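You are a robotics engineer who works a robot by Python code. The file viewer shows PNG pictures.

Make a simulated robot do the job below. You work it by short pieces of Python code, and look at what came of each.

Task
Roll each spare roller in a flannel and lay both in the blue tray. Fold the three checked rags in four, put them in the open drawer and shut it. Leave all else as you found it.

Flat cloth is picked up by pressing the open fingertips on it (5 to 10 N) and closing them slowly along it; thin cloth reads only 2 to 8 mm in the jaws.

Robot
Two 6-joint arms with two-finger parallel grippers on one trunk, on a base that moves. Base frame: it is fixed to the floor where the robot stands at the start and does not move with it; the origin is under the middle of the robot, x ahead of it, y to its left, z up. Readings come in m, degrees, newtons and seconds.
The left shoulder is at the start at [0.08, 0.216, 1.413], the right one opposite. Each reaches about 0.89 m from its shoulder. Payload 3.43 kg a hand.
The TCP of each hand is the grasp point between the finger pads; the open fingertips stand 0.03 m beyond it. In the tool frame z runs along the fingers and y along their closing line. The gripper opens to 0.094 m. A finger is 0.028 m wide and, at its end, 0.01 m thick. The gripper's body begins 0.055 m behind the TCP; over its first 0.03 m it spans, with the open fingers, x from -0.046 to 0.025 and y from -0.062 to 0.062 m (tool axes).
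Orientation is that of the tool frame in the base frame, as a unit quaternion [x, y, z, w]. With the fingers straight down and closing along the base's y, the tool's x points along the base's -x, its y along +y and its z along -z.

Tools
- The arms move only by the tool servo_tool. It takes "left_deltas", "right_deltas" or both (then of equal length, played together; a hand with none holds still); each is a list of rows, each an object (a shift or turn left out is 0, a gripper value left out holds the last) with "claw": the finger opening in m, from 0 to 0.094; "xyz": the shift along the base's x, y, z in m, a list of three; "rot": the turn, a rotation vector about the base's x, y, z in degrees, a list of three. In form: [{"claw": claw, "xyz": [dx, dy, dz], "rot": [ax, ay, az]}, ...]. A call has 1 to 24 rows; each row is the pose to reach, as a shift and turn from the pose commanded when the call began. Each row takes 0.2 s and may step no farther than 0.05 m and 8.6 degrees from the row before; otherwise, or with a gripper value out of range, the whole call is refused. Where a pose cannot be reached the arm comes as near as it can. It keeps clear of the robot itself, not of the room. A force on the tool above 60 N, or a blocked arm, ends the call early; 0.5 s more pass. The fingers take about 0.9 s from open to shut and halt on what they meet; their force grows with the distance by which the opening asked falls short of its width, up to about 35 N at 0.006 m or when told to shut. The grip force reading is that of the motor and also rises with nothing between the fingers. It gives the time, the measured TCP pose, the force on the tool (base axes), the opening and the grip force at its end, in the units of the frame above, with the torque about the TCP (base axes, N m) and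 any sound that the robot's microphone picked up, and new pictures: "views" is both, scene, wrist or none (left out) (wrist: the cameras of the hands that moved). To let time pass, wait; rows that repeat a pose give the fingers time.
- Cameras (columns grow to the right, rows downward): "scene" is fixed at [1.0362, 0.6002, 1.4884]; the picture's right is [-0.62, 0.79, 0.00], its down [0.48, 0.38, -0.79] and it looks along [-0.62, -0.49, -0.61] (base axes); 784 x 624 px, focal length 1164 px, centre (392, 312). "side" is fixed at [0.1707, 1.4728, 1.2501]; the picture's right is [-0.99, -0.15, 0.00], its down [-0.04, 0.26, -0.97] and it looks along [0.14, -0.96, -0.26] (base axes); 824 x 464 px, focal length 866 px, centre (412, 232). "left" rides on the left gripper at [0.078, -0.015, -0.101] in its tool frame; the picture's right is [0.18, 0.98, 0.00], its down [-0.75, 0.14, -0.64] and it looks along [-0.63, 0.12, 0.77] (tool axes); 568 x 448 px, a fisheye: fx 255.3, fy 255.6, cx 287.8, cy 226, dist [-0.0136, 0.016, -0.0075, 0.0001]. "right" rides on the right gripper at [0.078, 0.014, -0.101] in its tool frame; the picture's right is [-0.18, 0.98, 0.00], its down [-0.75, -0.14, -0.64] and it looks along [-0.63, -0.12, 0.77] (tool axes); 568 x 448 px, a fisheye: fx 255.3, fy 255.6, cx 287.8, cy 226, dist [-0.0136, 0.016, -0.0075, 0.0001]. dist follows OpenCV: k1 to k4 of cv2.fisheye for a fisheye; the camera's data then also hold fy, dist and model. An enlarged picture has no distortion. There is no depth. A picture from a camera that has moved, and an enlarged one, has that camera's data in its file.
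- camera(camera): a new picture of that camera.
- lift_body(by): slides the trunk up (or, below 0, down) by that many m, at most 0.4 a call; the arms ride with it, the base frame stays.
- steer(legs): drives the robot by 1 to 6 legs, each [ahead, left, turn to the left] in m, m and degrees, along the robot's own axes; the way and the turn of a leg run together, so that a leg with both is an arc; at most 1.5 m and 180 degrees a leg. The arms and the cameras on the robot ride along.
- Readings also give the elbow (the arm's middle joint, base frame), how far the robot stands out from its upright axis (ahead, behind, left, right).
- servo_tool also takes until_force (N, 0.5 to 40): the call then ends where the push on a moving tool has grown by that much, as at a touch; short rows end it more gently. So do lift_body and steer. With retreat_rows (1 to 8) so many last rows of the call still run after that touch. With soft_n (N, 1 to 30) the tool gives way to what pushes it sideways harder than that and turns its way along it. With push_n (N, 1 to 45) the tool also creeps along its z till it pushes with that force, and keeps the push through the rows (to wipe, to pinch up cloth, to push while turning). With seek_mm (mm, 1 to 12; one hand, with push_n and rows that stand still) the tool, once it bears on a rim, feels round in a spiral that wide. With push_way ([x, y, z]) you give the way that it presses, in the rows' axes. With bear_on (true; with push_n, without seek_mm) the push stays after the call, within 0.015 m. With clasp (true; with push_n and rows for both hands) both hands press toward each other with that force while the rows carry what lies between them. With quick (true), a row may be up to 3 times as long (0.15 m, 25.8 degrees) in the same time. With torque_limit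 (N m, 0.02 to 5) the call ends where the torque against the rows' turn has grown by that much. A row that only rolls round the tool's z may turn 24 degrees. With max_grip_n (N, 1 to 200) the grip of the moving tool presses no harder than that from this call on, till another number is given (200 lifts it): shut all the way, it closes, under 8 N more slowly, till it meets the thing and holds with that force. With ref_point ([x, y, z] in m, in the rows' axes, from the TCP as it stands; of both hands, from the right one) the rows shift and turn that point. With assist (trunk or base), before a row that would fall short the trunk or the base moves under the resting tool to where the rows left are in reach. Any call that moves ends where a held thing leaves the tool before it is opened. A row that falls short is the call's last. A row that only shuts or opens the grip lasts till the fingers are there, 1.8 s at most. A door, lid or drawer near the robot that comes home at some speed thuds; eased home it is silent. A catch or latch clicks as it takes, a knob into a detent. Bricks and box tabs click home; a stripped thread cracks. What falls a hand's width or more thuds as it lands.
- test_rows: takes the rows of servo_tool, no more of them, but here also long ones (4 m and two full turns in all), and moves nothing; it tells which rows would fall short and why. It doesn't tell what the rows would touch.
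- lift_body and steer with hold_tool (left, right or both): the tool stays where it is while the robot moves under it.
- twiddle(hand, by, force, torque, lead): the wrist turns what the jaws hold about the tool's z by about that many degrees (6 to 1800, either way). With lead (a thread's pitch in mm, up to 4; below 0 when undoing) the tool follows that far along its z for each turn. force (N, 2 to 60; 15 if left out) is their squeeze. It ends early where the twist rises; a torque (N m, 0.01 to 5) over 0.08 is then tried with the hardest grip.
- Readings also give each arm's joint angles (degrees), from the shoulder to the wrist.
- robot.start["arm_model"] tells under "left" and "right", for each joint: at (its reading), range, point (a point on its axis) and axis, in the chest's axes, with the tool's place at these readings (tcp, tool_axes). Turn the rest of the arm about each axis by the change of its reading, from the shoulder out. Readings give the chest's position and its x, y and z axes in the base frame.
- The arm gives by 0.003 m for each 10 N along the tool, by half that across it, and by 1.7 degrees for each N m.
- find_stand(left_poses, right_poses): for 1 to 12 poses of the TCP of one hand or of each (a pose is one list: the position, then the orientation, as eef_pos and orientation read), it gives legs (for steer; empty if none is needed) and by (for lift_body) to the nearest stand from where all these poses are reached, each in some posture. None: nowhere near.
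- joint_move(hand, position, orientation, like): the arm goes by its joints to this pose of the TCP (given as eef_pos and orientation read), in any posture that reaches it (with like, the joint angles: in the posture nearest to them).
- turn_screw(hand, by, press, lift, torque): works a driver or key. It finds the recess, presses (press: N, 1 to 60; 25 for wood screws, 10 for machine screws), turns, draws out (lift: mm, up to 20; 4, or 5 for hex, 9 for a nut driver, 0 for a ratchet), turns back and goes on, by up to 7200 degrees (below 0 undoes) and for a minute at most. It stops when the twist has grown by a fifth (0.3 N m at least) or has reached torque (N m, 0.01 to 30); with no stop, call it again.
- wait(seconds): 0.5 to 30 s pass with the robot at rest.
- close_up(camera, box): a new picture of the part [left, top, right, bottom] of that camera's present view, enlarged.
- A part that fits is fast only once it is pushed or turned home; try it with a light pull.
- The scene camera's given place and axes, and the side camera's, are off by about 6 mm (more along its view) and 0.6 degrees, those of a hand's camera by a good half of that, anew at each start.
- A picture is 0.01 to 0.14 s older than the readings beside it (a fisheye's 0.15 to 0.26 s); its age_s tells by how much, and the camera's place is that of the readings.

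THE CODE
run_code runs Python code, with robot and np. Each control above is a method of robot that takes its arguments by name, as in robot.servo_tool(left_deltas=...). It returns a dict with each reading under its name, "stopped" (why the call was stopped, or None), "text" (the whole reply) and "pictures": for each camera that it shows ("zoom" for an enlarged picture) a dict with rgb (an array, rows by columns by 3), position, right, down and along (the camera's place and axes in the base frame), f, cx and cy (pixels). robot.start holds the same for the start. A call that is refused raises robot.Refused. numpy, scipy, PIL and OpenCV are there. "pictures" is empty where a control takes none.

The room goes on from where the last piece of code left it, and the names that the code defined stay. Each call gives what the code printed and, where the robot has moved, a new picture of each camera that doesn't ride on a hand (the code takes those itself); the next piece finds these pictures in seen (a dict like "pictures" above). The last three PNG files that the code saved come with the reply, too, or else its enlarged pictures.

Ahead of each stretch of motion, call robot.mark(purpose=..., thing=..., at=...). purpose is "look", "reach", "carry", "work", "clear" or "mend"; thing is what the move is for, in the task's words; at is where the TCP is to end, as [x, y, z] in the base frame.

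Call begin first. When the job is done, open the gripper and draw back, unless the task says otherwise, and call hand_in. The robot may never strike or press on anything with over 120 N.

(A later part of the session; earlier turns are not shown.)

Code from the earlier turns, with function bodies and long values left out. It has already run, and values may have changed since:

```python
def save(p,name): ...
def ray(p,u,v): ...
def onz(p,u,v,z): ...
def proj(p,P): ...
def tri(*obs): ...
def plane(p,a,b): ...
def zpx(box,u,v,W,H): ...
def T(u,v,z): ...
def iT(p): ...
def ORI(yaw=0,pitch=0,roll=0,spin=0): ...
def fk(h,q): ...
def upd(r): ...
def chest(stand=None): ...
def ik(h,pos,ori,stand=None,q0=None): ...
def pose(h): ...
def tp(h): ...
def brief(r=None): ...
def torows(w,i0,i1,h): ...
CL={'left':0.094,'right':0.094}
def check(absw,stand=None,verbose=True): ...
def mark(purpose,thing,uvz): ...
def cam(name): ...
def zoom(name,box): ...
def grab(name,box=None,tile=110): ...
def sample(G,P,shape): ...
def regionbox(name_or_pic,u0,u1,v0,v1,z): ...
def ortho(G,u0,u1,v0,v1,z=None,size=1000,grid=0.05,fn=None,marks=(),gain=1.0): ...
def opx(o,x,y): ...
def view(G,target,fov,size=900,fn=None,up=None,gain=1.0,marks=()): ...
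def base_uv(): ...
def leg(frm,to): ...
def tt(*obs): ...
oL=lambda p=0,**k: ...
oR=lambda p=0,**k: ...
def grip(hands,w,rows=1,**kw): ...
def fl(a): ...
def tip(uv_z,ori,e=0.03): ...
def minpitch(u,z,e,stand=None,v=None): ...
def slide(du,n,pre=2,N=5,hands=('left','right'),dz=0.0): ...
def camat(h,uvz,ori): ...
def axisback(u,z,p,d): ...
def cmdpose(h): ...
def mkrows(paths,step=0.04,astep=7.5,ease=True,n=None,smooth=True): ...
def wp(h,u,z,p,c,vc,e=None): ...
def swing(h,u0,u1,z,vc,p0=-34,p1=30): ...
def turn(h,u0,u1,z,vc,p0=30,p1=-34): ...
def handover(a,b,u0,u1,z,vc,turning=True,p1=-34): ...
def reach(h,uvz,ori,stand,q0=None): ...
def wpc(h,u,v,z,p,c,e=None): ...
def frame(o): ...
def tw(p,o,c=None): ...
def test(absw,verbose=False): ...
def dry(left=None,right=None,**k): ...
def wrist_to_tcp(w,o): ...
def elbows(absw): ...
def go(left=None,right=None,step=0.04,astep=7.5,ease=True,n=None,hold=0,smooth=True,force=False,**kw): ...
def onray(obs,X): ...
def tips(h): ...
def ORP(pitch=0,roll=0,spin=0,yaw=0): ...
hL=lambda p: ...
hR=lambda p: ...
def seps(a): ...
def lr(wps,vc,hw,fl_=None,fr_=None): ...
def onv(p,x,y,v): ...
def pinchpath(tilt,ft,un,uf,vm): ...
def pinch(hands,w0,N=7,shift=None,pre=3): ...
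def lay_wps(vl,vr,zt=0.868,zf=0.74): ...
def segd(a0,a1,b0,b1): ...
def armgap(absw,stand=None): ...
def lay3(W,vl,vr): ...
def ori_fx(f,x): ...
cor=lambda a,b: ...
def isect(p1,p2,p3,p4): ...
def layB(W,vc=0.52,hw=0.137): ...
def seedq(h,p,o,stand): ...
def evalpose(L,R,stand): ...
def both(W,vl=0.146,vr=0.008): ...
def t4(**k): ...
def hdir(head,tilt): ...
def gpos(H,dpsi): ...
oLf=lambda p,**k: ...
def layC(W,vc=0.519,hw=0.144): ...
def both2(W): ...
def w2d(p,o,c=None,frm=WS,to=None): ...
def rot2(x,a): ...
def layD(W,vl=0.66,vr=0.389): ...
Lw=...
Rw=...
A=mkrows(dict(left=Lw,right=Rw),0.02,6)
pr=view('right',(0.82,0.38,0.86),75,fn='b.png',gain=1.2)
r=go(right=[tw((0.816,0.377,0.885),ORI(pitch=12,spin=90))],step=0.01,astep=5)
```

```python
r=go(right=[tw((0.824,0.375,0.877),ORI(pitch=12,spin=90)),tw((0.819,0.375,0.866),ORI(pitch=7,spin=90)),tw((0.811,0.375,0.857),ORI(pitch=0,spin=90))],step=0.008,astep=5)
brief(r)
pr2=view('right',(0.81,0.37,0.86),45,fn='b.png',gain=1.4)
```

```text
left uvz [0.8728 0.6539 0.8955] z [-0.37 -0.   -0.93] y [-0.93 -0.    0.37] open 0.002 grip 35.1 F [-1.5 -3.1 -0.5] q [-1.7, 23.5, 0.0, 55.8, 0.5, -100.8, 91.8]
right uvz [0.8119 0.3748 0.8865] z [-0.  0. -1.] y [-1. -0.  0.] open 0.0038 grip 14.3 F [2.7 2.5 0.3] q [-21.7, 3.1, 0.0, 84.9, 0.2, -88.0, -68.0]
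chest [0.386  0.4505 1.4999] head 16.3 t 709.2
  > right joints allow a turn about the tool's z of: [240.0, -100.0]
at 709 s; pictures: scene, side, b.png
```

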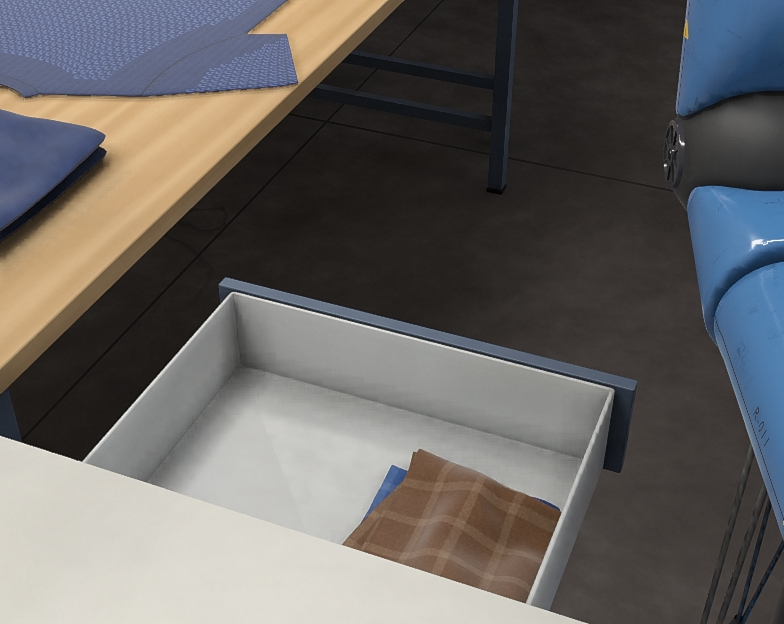

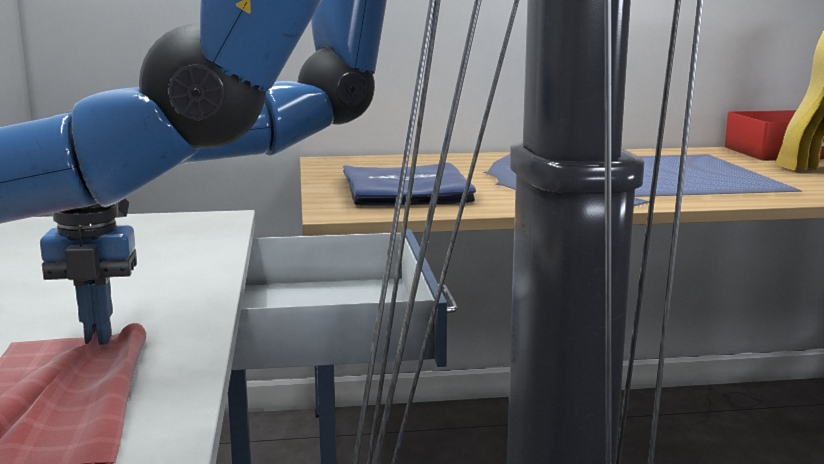

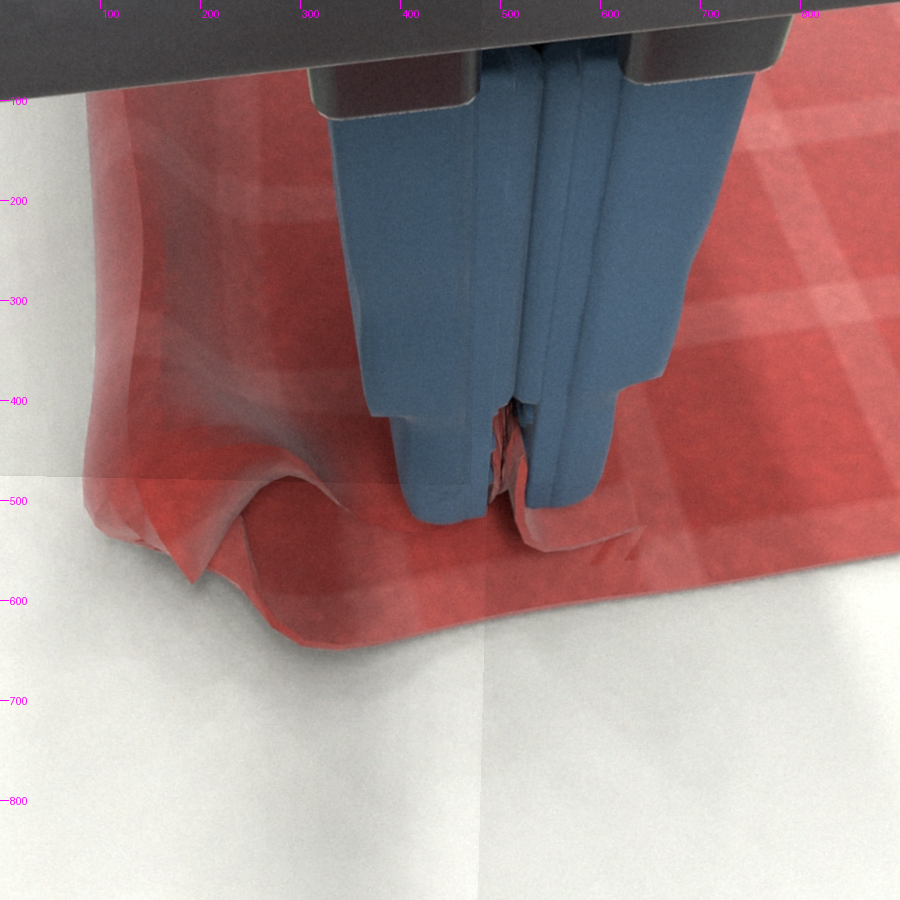

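```python
ws=[0.013,0.019,0.025,0.031,0.037,0.043,0.049,0.055]
rows=[{'claw':0.0}]+[{'claw':w,'xyz':fl(T((w-0.004)/2,0,0))} for w in ws]
rows=[{},{}]+rows[1:]
r=upd(robot.servo_tool(right_deltas=rows,push_n=4));CL['right']=0.055
brief(r);print(tips('right'))
pr2=view('right',(0.83,0.37,0.86),70,fn='b.png',gain=1.4)
pS=view('side',(0.82,0.45,0.87),10,fn='c.png',gain=1.0)
```

```text
left uvz [0.8724 0.6542 0.8959] z [-0.37  0.   -0.93] y [-0.93 -0.01  0.37] open 0.002 grip 35.5 F [-0.8 -1.1 -0.8] q [-1.7, 23.5, 0.0, 55.8, 0.4, -100.7, 91.8]
right uvz [0.8365 0.3746 0.8829] z [-0.01  0.01 -1.  ] y [-1.   -0.    0.01] open 0.0554 grip 0.0 F [-2.3  1.4  4.9] q [-20.2, 7.2, 0.0, 79.1, 0.4, -86.5, -69.6]
chest [0.385  0.4506 1.5   ] head 16.3 t 711.5
  > right joints allow a turn about the tool's z of: [240.0, -100.0]
[0.8363 0.3747 0.8529]
at 712 s; pictures: scene, side, b.png, c.png
```

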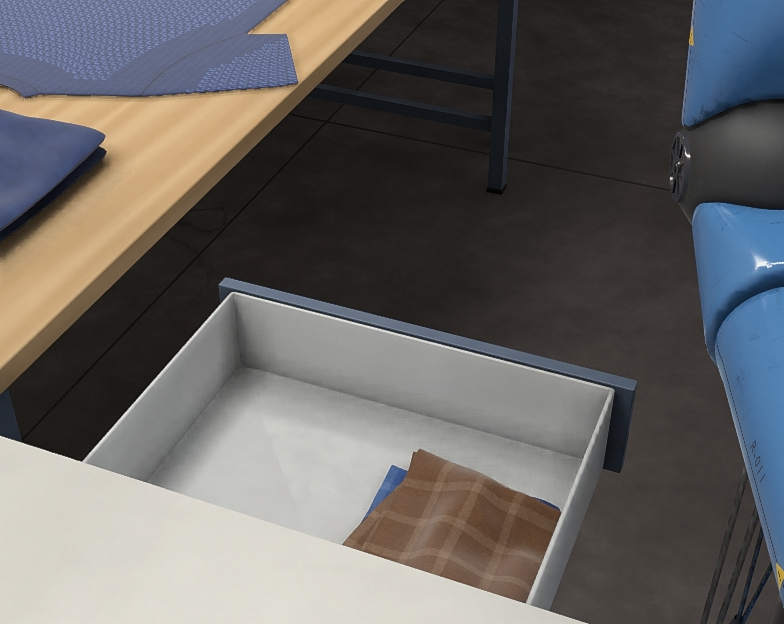

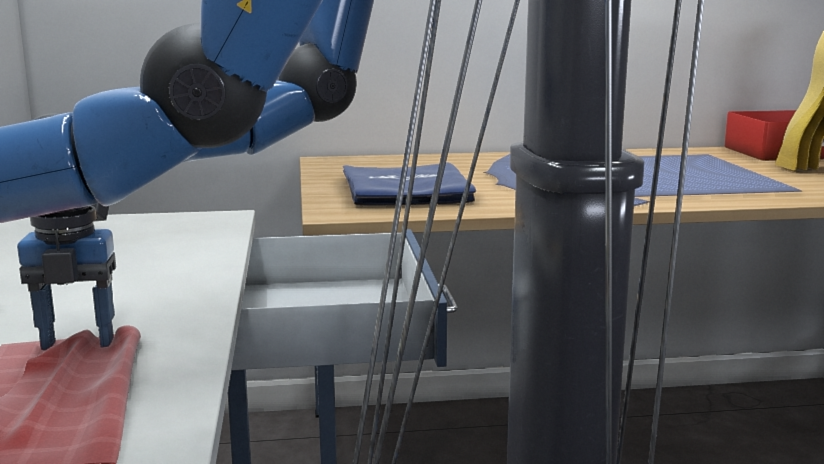

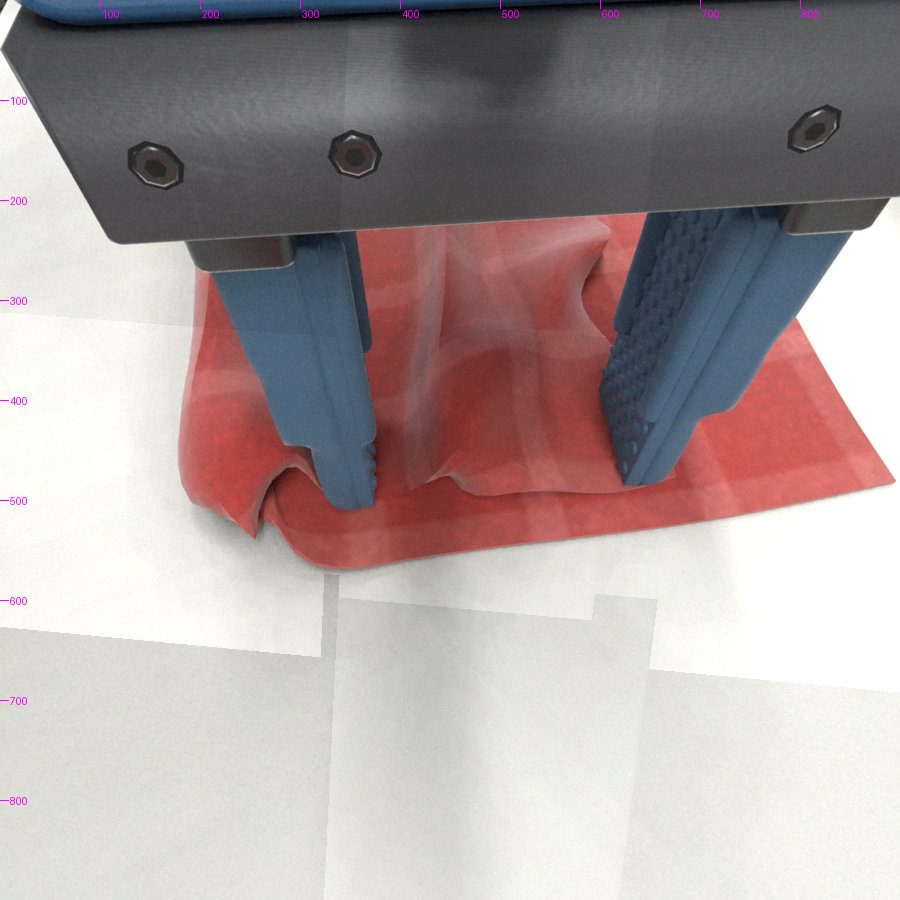

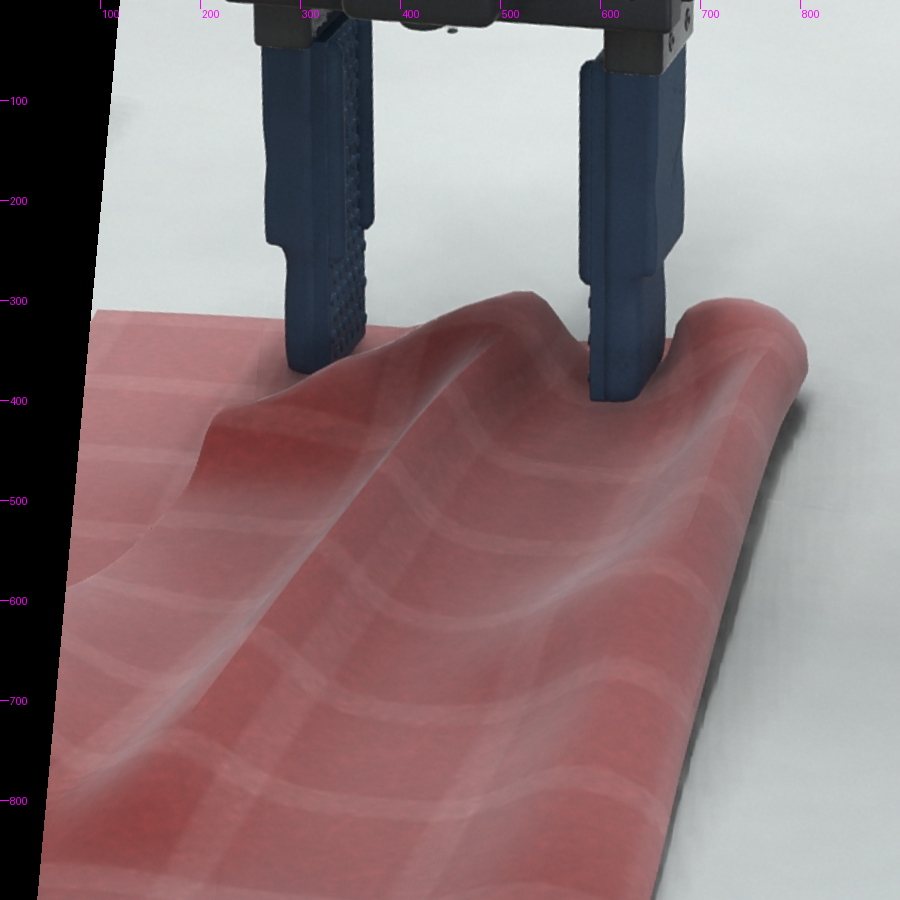

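```python
print(iT(onz(pr2,895,481,0.852)),iT(onz(pr2,675,476,0.854)))
ws=[0.061,0.067,0.073,0.079]
rows=[{'claw':w,'xyz':fl(T((w-0.055)/2+0.0005*(i+1),-0.0012*(i+1),0))} for i,w in enumerate(ws)]
r=upd(robot.servo_tool(right_deltas=rows,push_n=4));CL['right']=ws[-1]
brief(r);print(tips('right'))
pr2=view('right',(0.84,0.37,0.86),75,fn='b.png',gain=1.4)
pS=view('side',(0.82,0.45,0.87),10,fn='c.png',gain=1.0)
O1=ortho('left',0.70,0.98,0.44,0.72,z=0.855,size=900,fn='a.png')
```

```text
[0.9334 0.3567 0.852 ] [0.8816 0.3618 0.854 ]
left uvz [0.8726 0.654  0.8957] z [-0.37  0.   -0.93] y [-0.93 -0.01  0.37] open 0.002 grip 35.3 F [-0.9 -1.4 -0.9] q [-1.7, 23.5, 0.0, 55.8, 0.4, -100.8, 91.8]
right uvz [0.8504 0.3701 0.8828] z [-0.01  0.   -1.  ] y [-1.    0.    0.01] open 0.0789 grip 0.1 F [-0.7  0.1  3.4] q [-19.1, 9.3, 0.0, 76.5, 0.2, -86.2, -70.7]
chest [0.3856 0.4504 1.4999] head 16.3 t 712.7
  > right joints allow a turn about the tool's z of: [240.0, -100.0]
[0.8502 0.3702 0.8528]
at 713 s; pictures: scene, side, b.png, c.png, a.png
```

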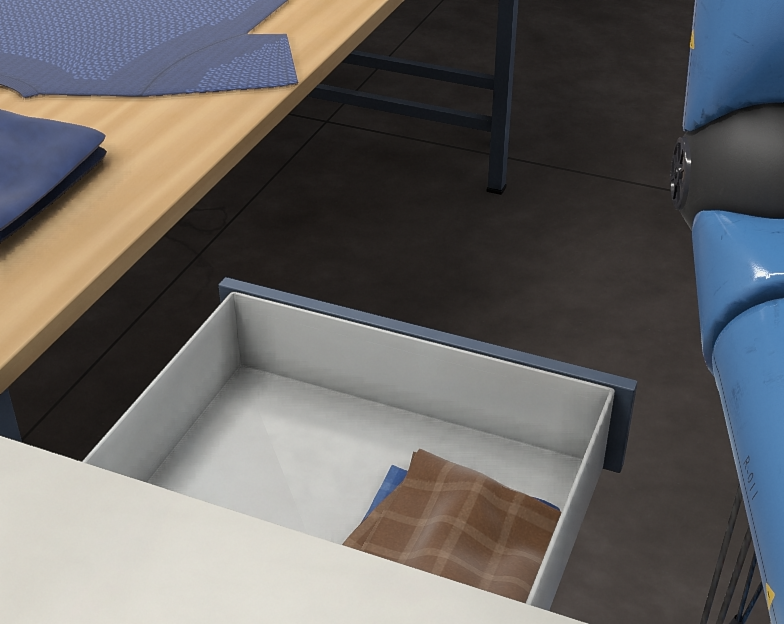

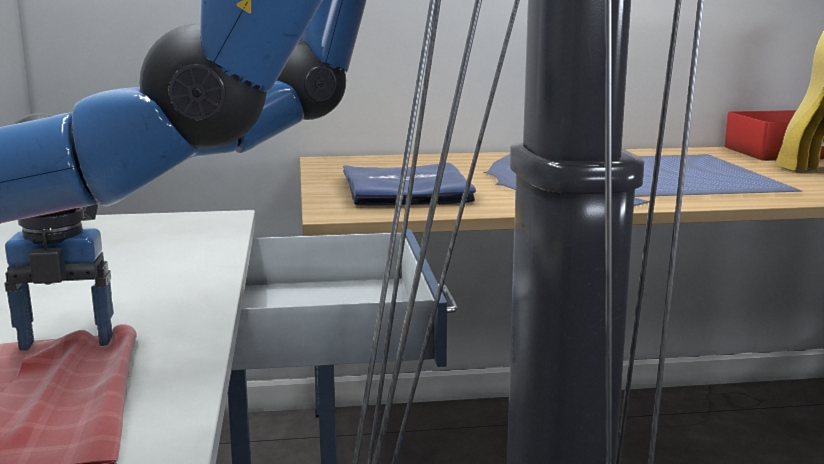

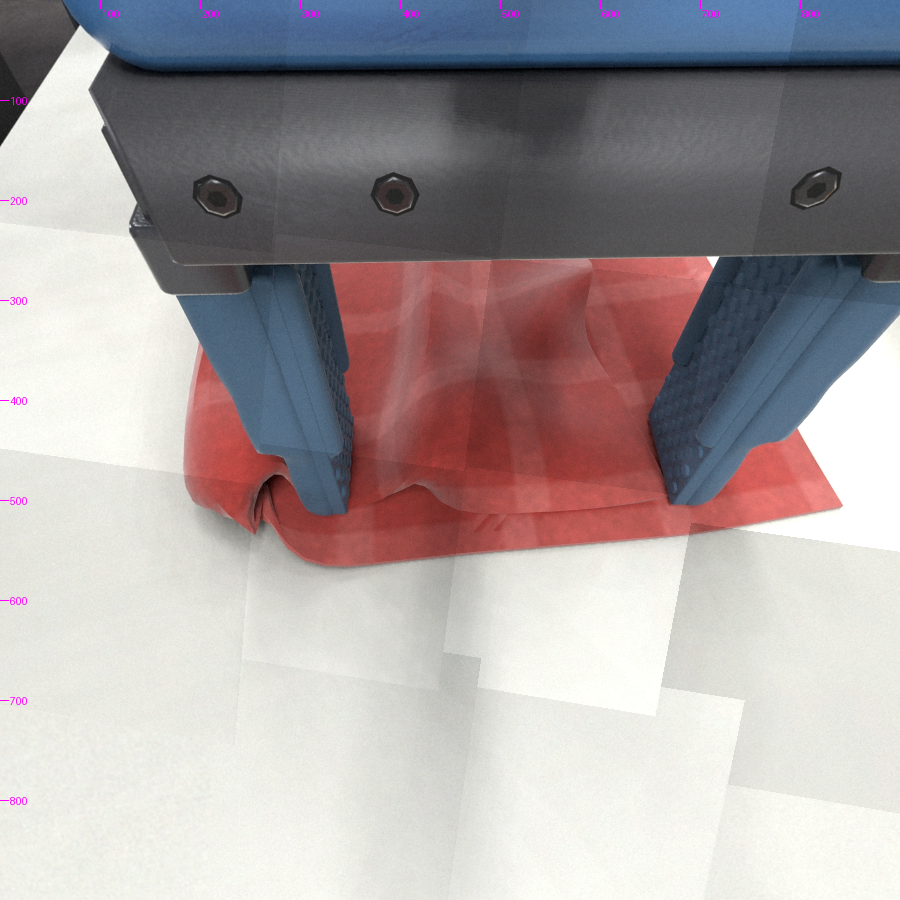

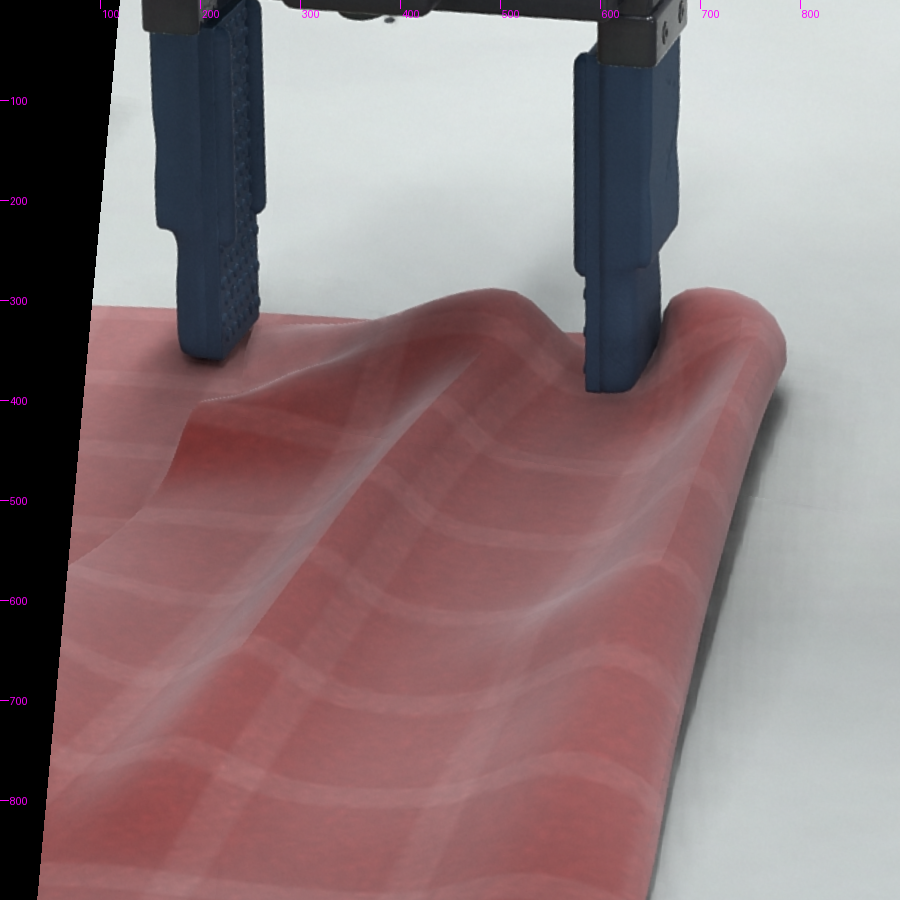

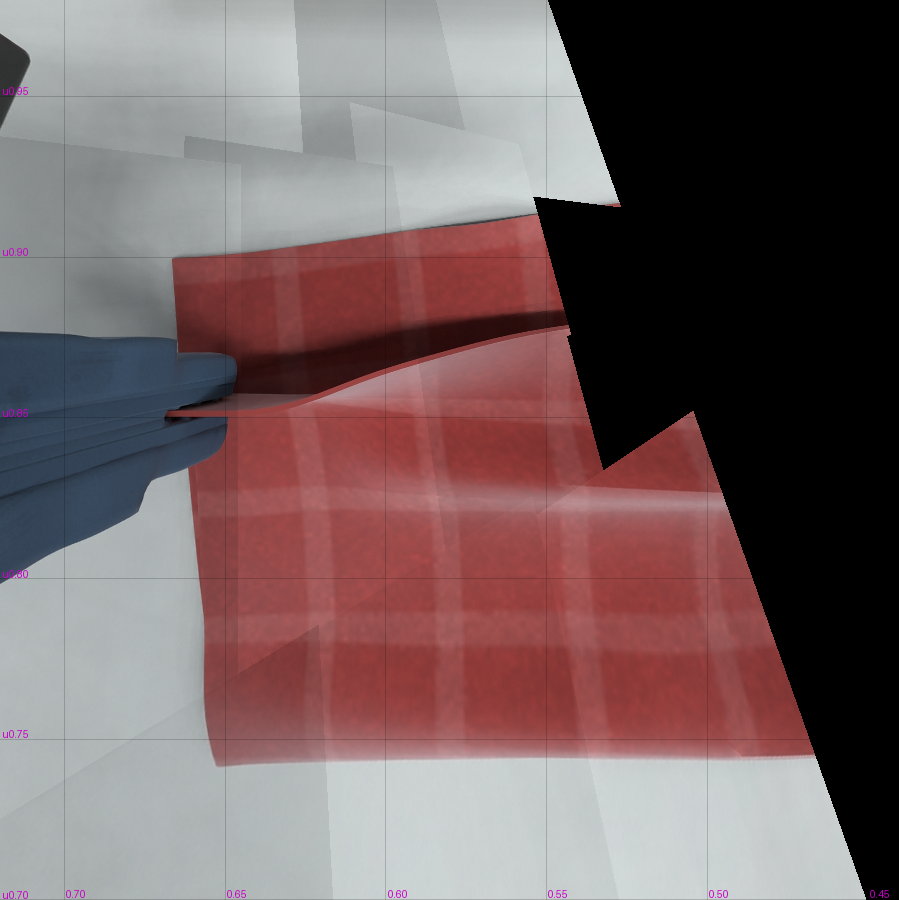

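```python
print('lower corner',iT(onz(pr2,842,506,0.852)),'lower hem',iT(onz(pr2,708,258,0.852)),'top corner',iT(onz(pr2,668,497,0.854)))
print('crest',tt((pr2,591,262),(pS,195,402)))
print('hem dn',tt((pr2,588,335),(pS,290,385)))
print('top hem',iT(onz(pS,72,563,0.856)),iT(onz(pS,150,500,0.858)))
```

```text
lower corner [0.9386 0.3549 0.852 ] lower hem [0.9299 0.4487 0.852 ] top corner [0.8944 0.3579 0.854 ]
crest (array([0.8818, 0.4288, 0.8671]), array([0.0021, 0.0021]))
hem dn (array([0.8734, 0.4016, 0.8633]), array([0.0061, 0.0061]))
top hem [0.885  0.4927 0.856 ] [0.8788 0.4626 0.858 ]
at 713 s; pictures: none, as the robot has not moved
```

```python
oE=ORI(spin=90)
r=go(right=[tw((0.853,0.373,0.878),oE,0.079),tw((0.868,0.400,0.882),oE,0.042),tw((0.872,0.410,0.866),oE,0.042)],step=0.018)
brief(r)
pr2=view('right',(0.86,0.40,0.86),70,fn='b.png',gain=1.4)
pS=view('side',(0.85,0.43,0.87),8,fn='c.png',gain=1.0)
```

```text
left uvz [0.8727 0.654  0.8957] z [-0.37  0.   -0.93] y [-0.93 -0.01  0.37] open 0.002 grip 35.1 F [-1.  -1.1 -0.8] q [-1.7, 23.4, 0.0, 55.8, 0.4, -100.8, 91.8]
right uvz [0.8725 0.41   0.8947] z [ 0.01  0.   -1.  ] y [-1.   -0.   -0.01] open 0.042 grip 0.0 F [-0.3  0.7 -0.8] q [-23.2, 14.5, 0.0, 71.6, -0.1, -85.7, -66.8]
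chest [0.3856 0.4503 1.4999] head 16.3 t 714.3
  > right joints allow a turn about the tool's z of: [240.0, -100.0]
at 714 s; pictures: scene, side, b.png, c.png
```

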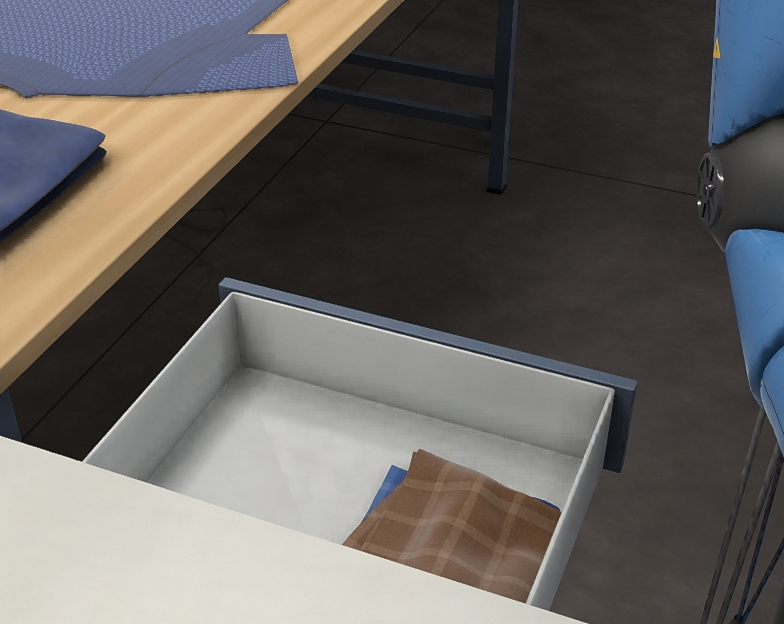

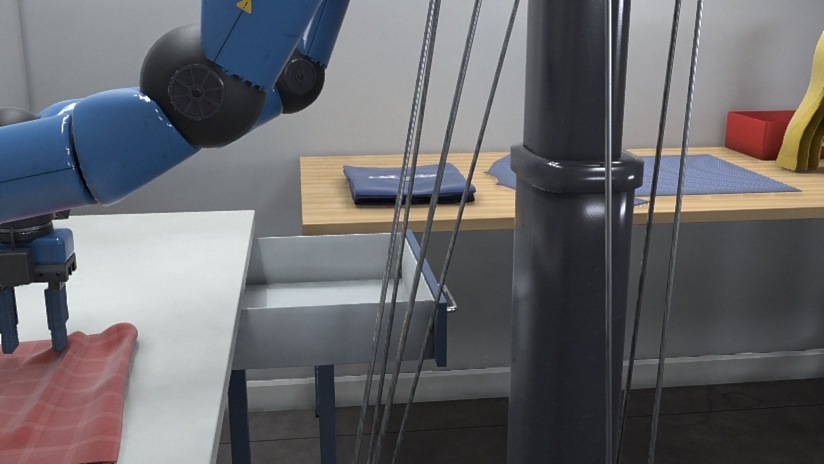

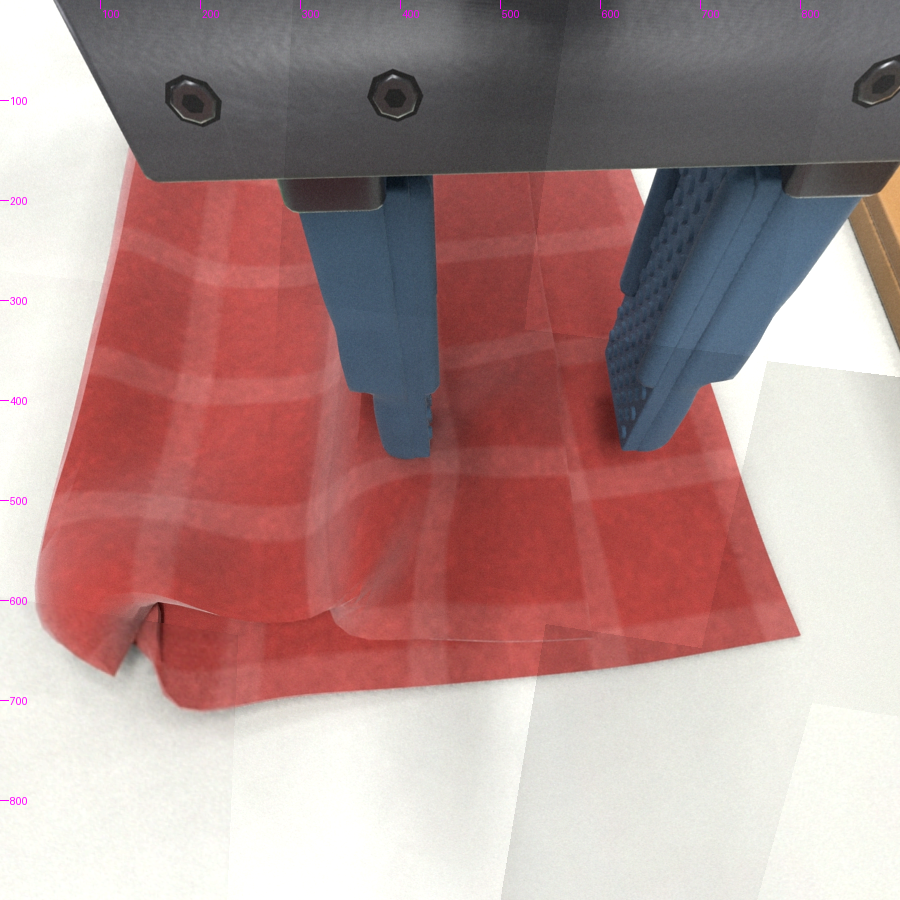

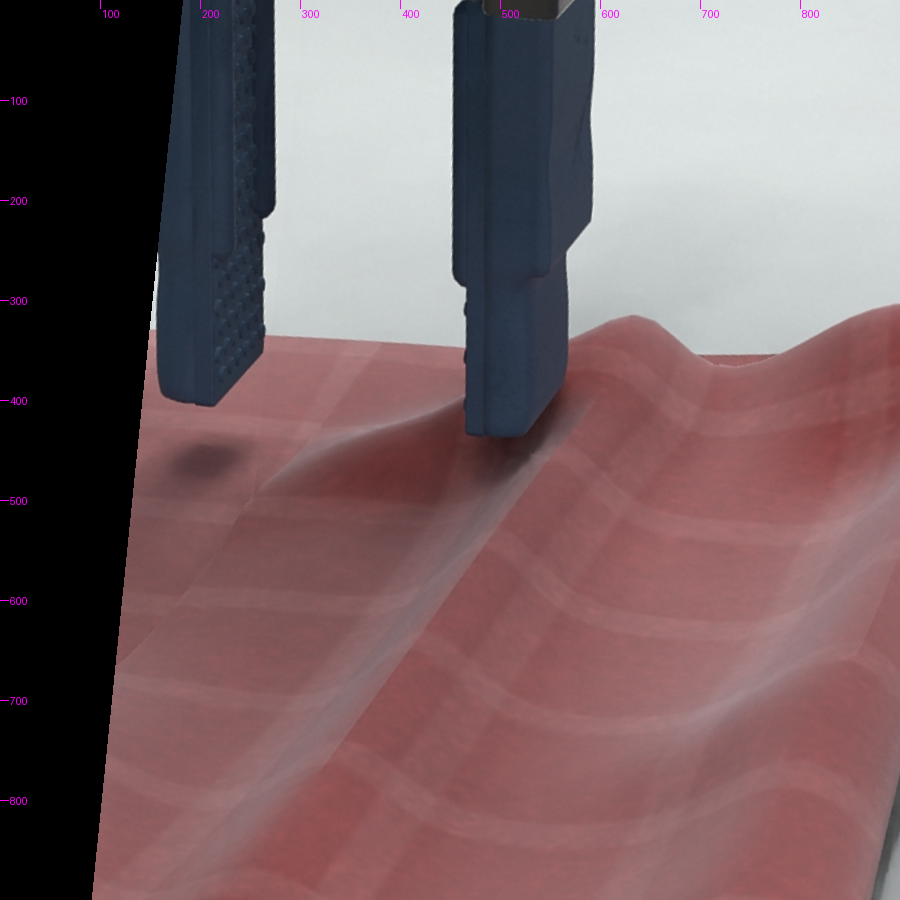

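```python
print('lower corner',iT(onz(pr2,800,635,0.852)),'top corner',iT(onz(pr2,595,638,0.854)),iT(onz(pr2,553,340,0.854)),iT(onz(pr2,528,175,0.854)))
oE=ORI(pitch=-1.7,spin=90)
r=go(right=[tw((0.892,0.390,0.868),oE,0.052),tw((0.897,0.384,0.856),oE,0.052)],step=0.012)
ws=[0.047,0.042,0.037,0.032]
rows=[{},{}]+[{'claw':w,'xyz':fl(T((0.052-w)/2,0,0))} for i,w in enumerate(ws)]
r=upd(robot.servo_tool(right_deltas=rows,push_n=4));CL['right']=ws[-1]
brief(r);print(tips('right'))
pr2=view('right',(0.87,0.385,0.86),75,fn='b.png',gain=1.4)
pS=view('side',(0.83,0.43,0.87),9,fn='c.png',gain=1.0)
```

```text
lower corner [0.9359 0.3564 0.852 ] top corner [0.8903 0.3566 0.854 ] [0.889  0.4359 0.854 ] [0.8874 0.5002 0.854 ]
left uvz [0.8723 0.6541 0.8958] z [-0.37  0.   -0.93] y [-0.93 -0.01  0.37] open 0.002 grip 34.8 F [-1.  -1.6 -0.9] q [-1.7, 23.5, 0.0, 55.7, 0.5, -100.7, 91.8]
right uvz [0.9073 0.3837 0.8823] z [-0.03  0.   -1.  ] y [-1.   -0.    0.03] open 0.0307 grip 1.1 F [-2.3  1.5  4.7] q [-18.1, 21.0, 0.0, 59.6, 0.6, -82.4, -72.0]
chest [0.3849 0.4506 1.4999] head 16.3 t 717.3
  > right joints allow a turn about the tool's z of: [240.0, -100.0]
[0.9063 0.3837 0.8523]
at 717 s; pictures: scene, side, b.png, c.png
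```

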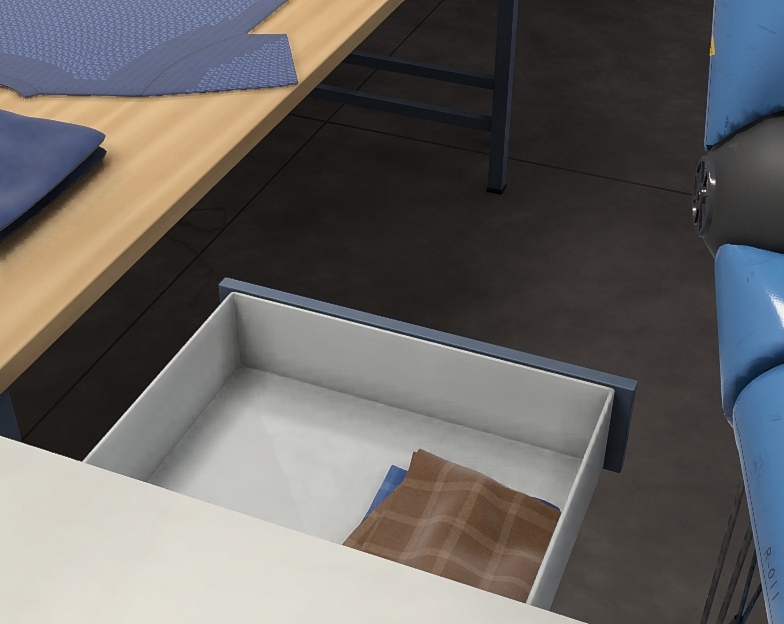

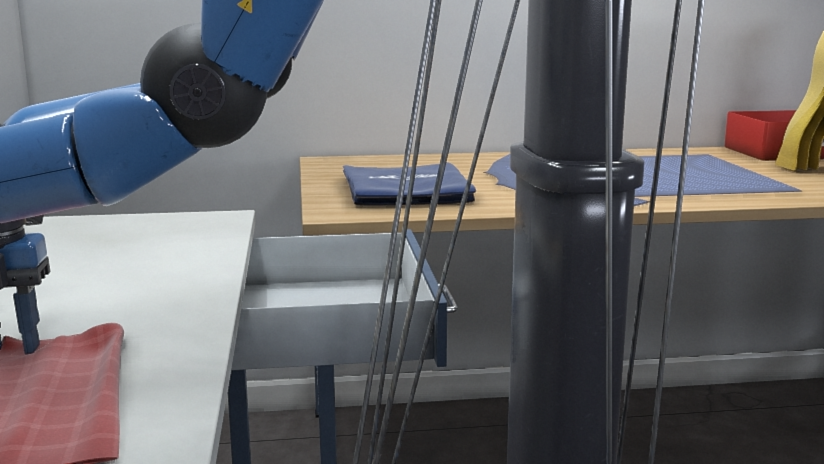

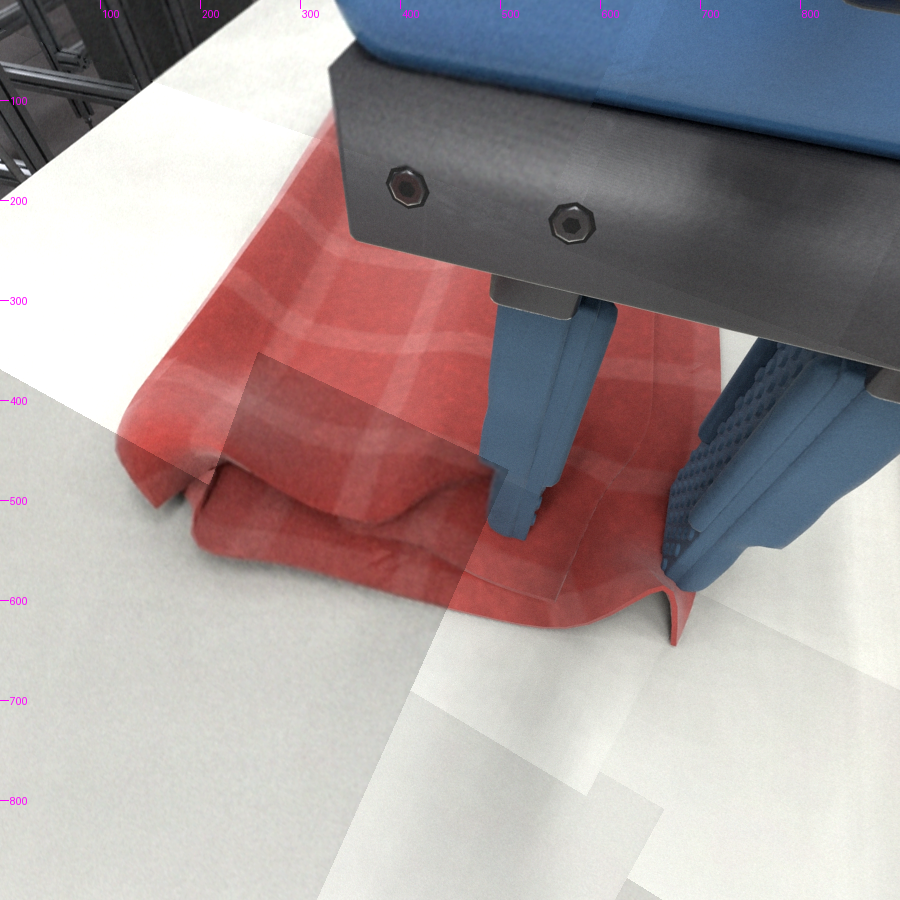

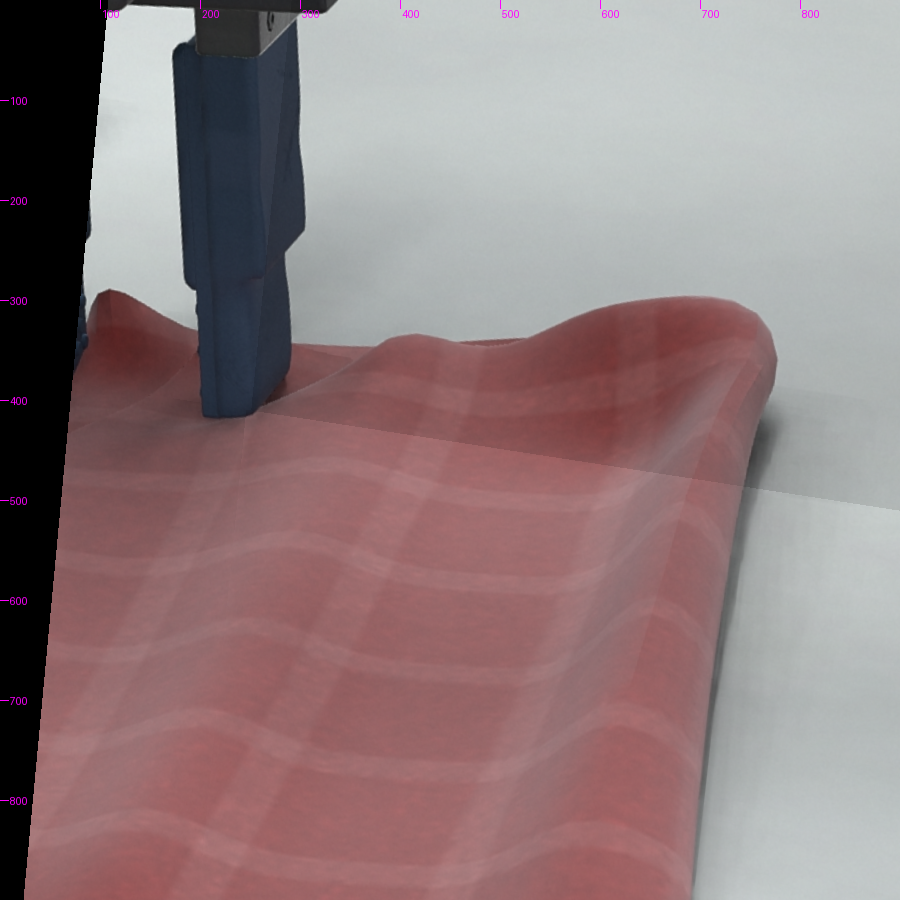

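```python
print('top corner',iT(onz(pr2,555,600,0.854)),'crest',tt((pr2,470,470),(pS,410,335)))
oE=ORI(spin=90)
r=go(right=[tw((0.903,0.384,0.874),oE,0.036),tw((0.875,0.384,0.884),oE,0.036),tw((0.856,0.384,0.880),oE,0.036)],step=0.018)
brief(r)
pr2=view('right',(0.85,0.375,0.86),65,fn='b.png',gain=1.4)
pS=view('side',(0.83,0.40,0.87),7,fn='c.png',gain=1.0)
```

```text
top corner [0.9047 0.357  0.854 ] crest (array([0.8663, 0.3724, 0.8684]), array([0.0122, 0.0122]))
left uvz [0.8725 0.654  0.8959] z [-0.37  0.   -0.93] y [-0.93 -0.01  0.37] open 0.002 grip 34.8 F [-0.9 -1.2 -1. ] q [-1.7, 23.5, 0.0, 55.8, 0.4, -100.8, 91.8]
right uvz [0.8555 0.3842 0.9095] z [ 0. -0. -1.] y [-1.  0. -0.] open 0.0357 grip 0.1 F [ 0.8 -0.   0.8] q [-20.8, 9.9, 0.0, 80.5, -0.1, -90.3, -68.7]
chest [0.3853 0.4504 1.4999] head 16.3 t 718.8
  > right joints allow a turn about the tool's z of: [240.0, -100.0]
at 719 s; pictures: scene, side, b.png, c.png
```

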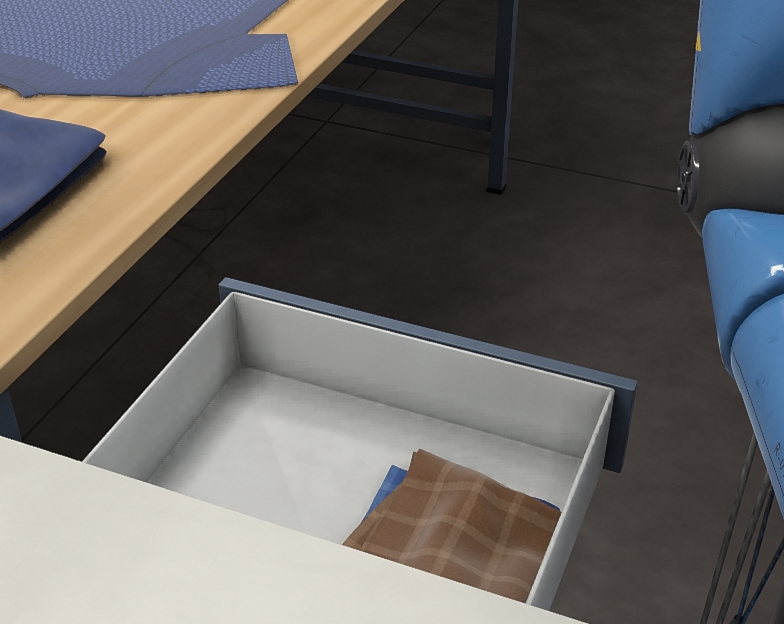

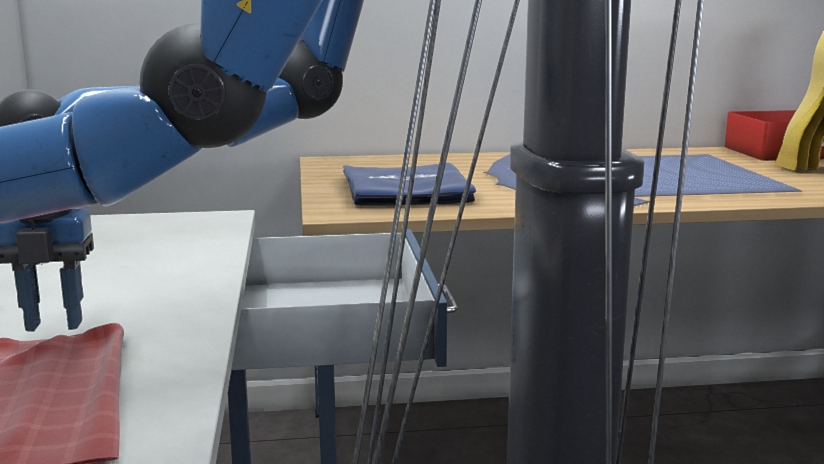

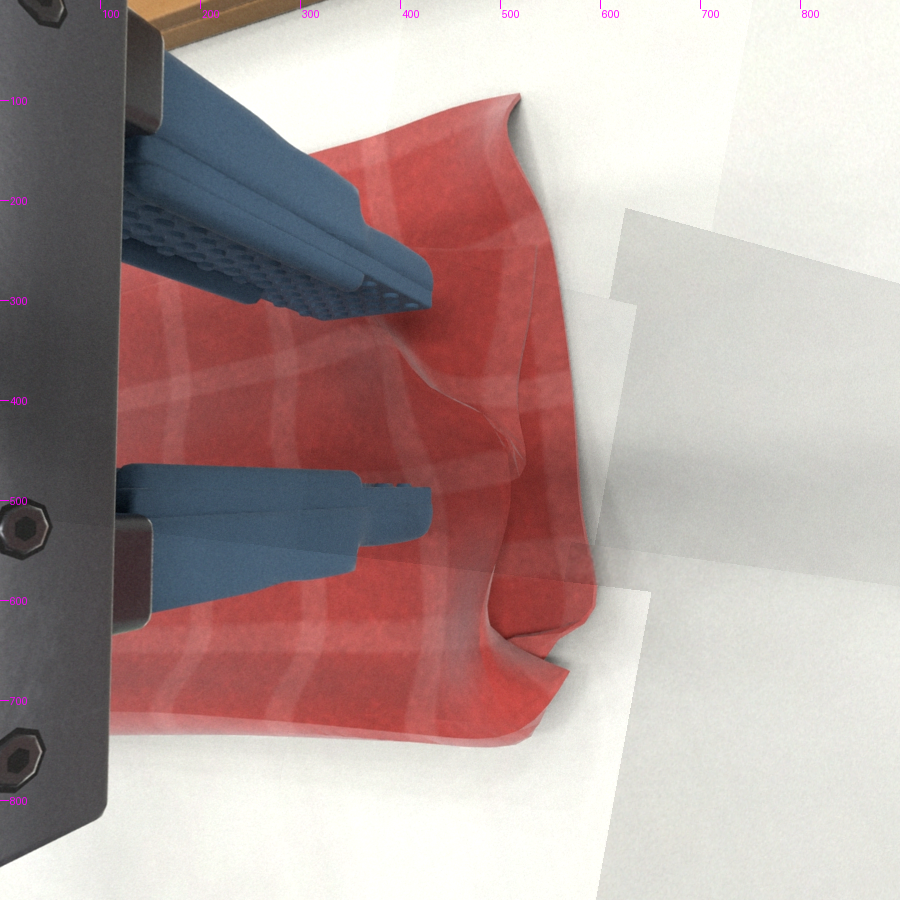

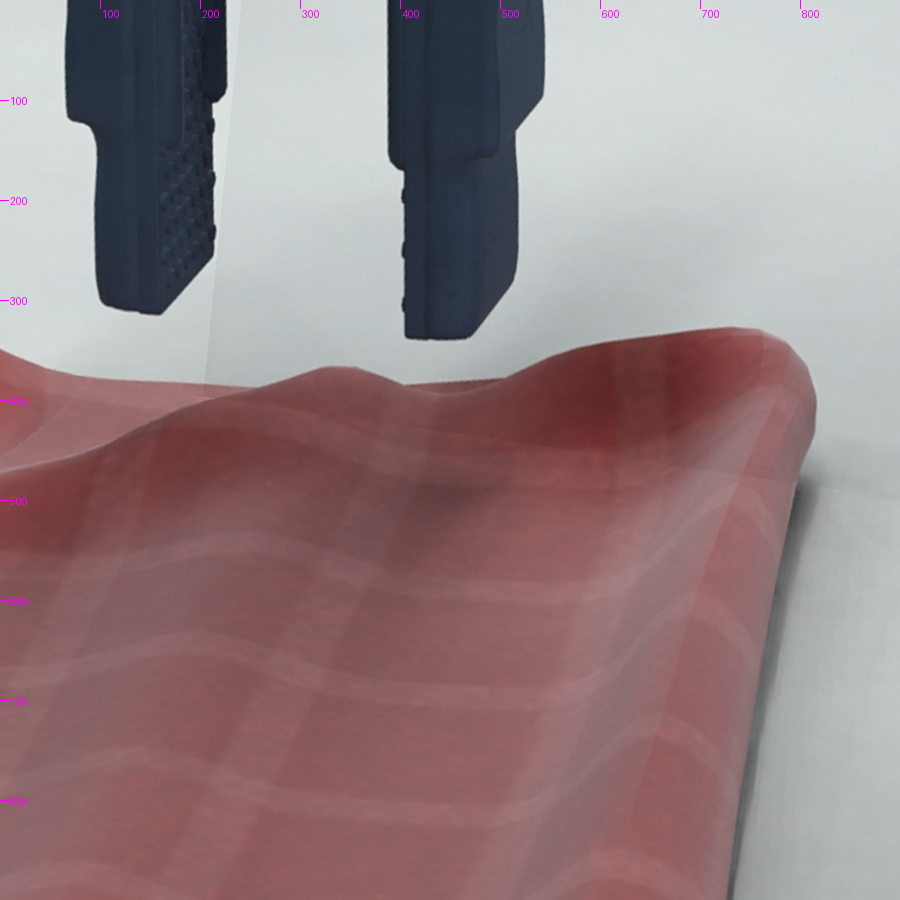

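```python
print('top corner',iT(onz(pr2,540,248,0.854)),'lower',iT(onz(pr2,520,94,0.856)),iT(onz(pr2,305,153,0.852)),'step',iT(onz(pr2,515,465,0.858)),iT(onz(pr2,435,388,0.864)),iT(onz(pr2,385,335,0.862)))
r=go(right=[tw((0.857,0.381,0.8555),oE,0.036)],step=0.012)
rows=[{}]+[{'claw':w} for w in (0.031,0.026,0.021,0.016)]
r=upd(robot.servo_tool(right_deltas=rows,push_n=3));CL['right']=0.016
brief(r);print(tips('right'))
pr2=view('right',(0.855,0.375,0.86),55,fn='b.png',gain=1.4)
pS=view('side',(0.845,0.40,0.865),6,fn='c.png',gain=1.0)
```

```text
top corner [0.8975 0.3544 0.854 ] lower [0.9348 0.3585 0.856 ] [0.9354 0.4237 0.852 ] step [0.8463 0.3595 0.858 ] [0.8644 0.377  0.864 ] [0.8786 0.3917 0.862 ]
left uvz [0.8724 0.6541 0.8958] z [-0.37  0.   -0.93] y [-0.93 -0.01  0.37] open 0.002 grip 34.9 F [-1.  -1.2 -1. ] q [-1.7, 23.5, 0.0, 55.8, 0.4, -100.7, 91.8]
right uvz [0.8567 0.3804 0.884 ] z [-0. -0. -1.] y [-1.    0.01  0.  ] open 0.0154 grip 2.4 F [-0.2  0.7  3.8] q [-20.3, 10.6, 0.0, 74.9, -0.1, -85.6, -69.3]
chest [0.3852 0.4504 1.4999] head 16.3 t 722.3
  > right joints allow a turn about the tool's z of: [240.0, -100.0]
[0.8567 0.3803 0.854 ]
at 722 s; pictures: scene, side, b.png, c.png
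```

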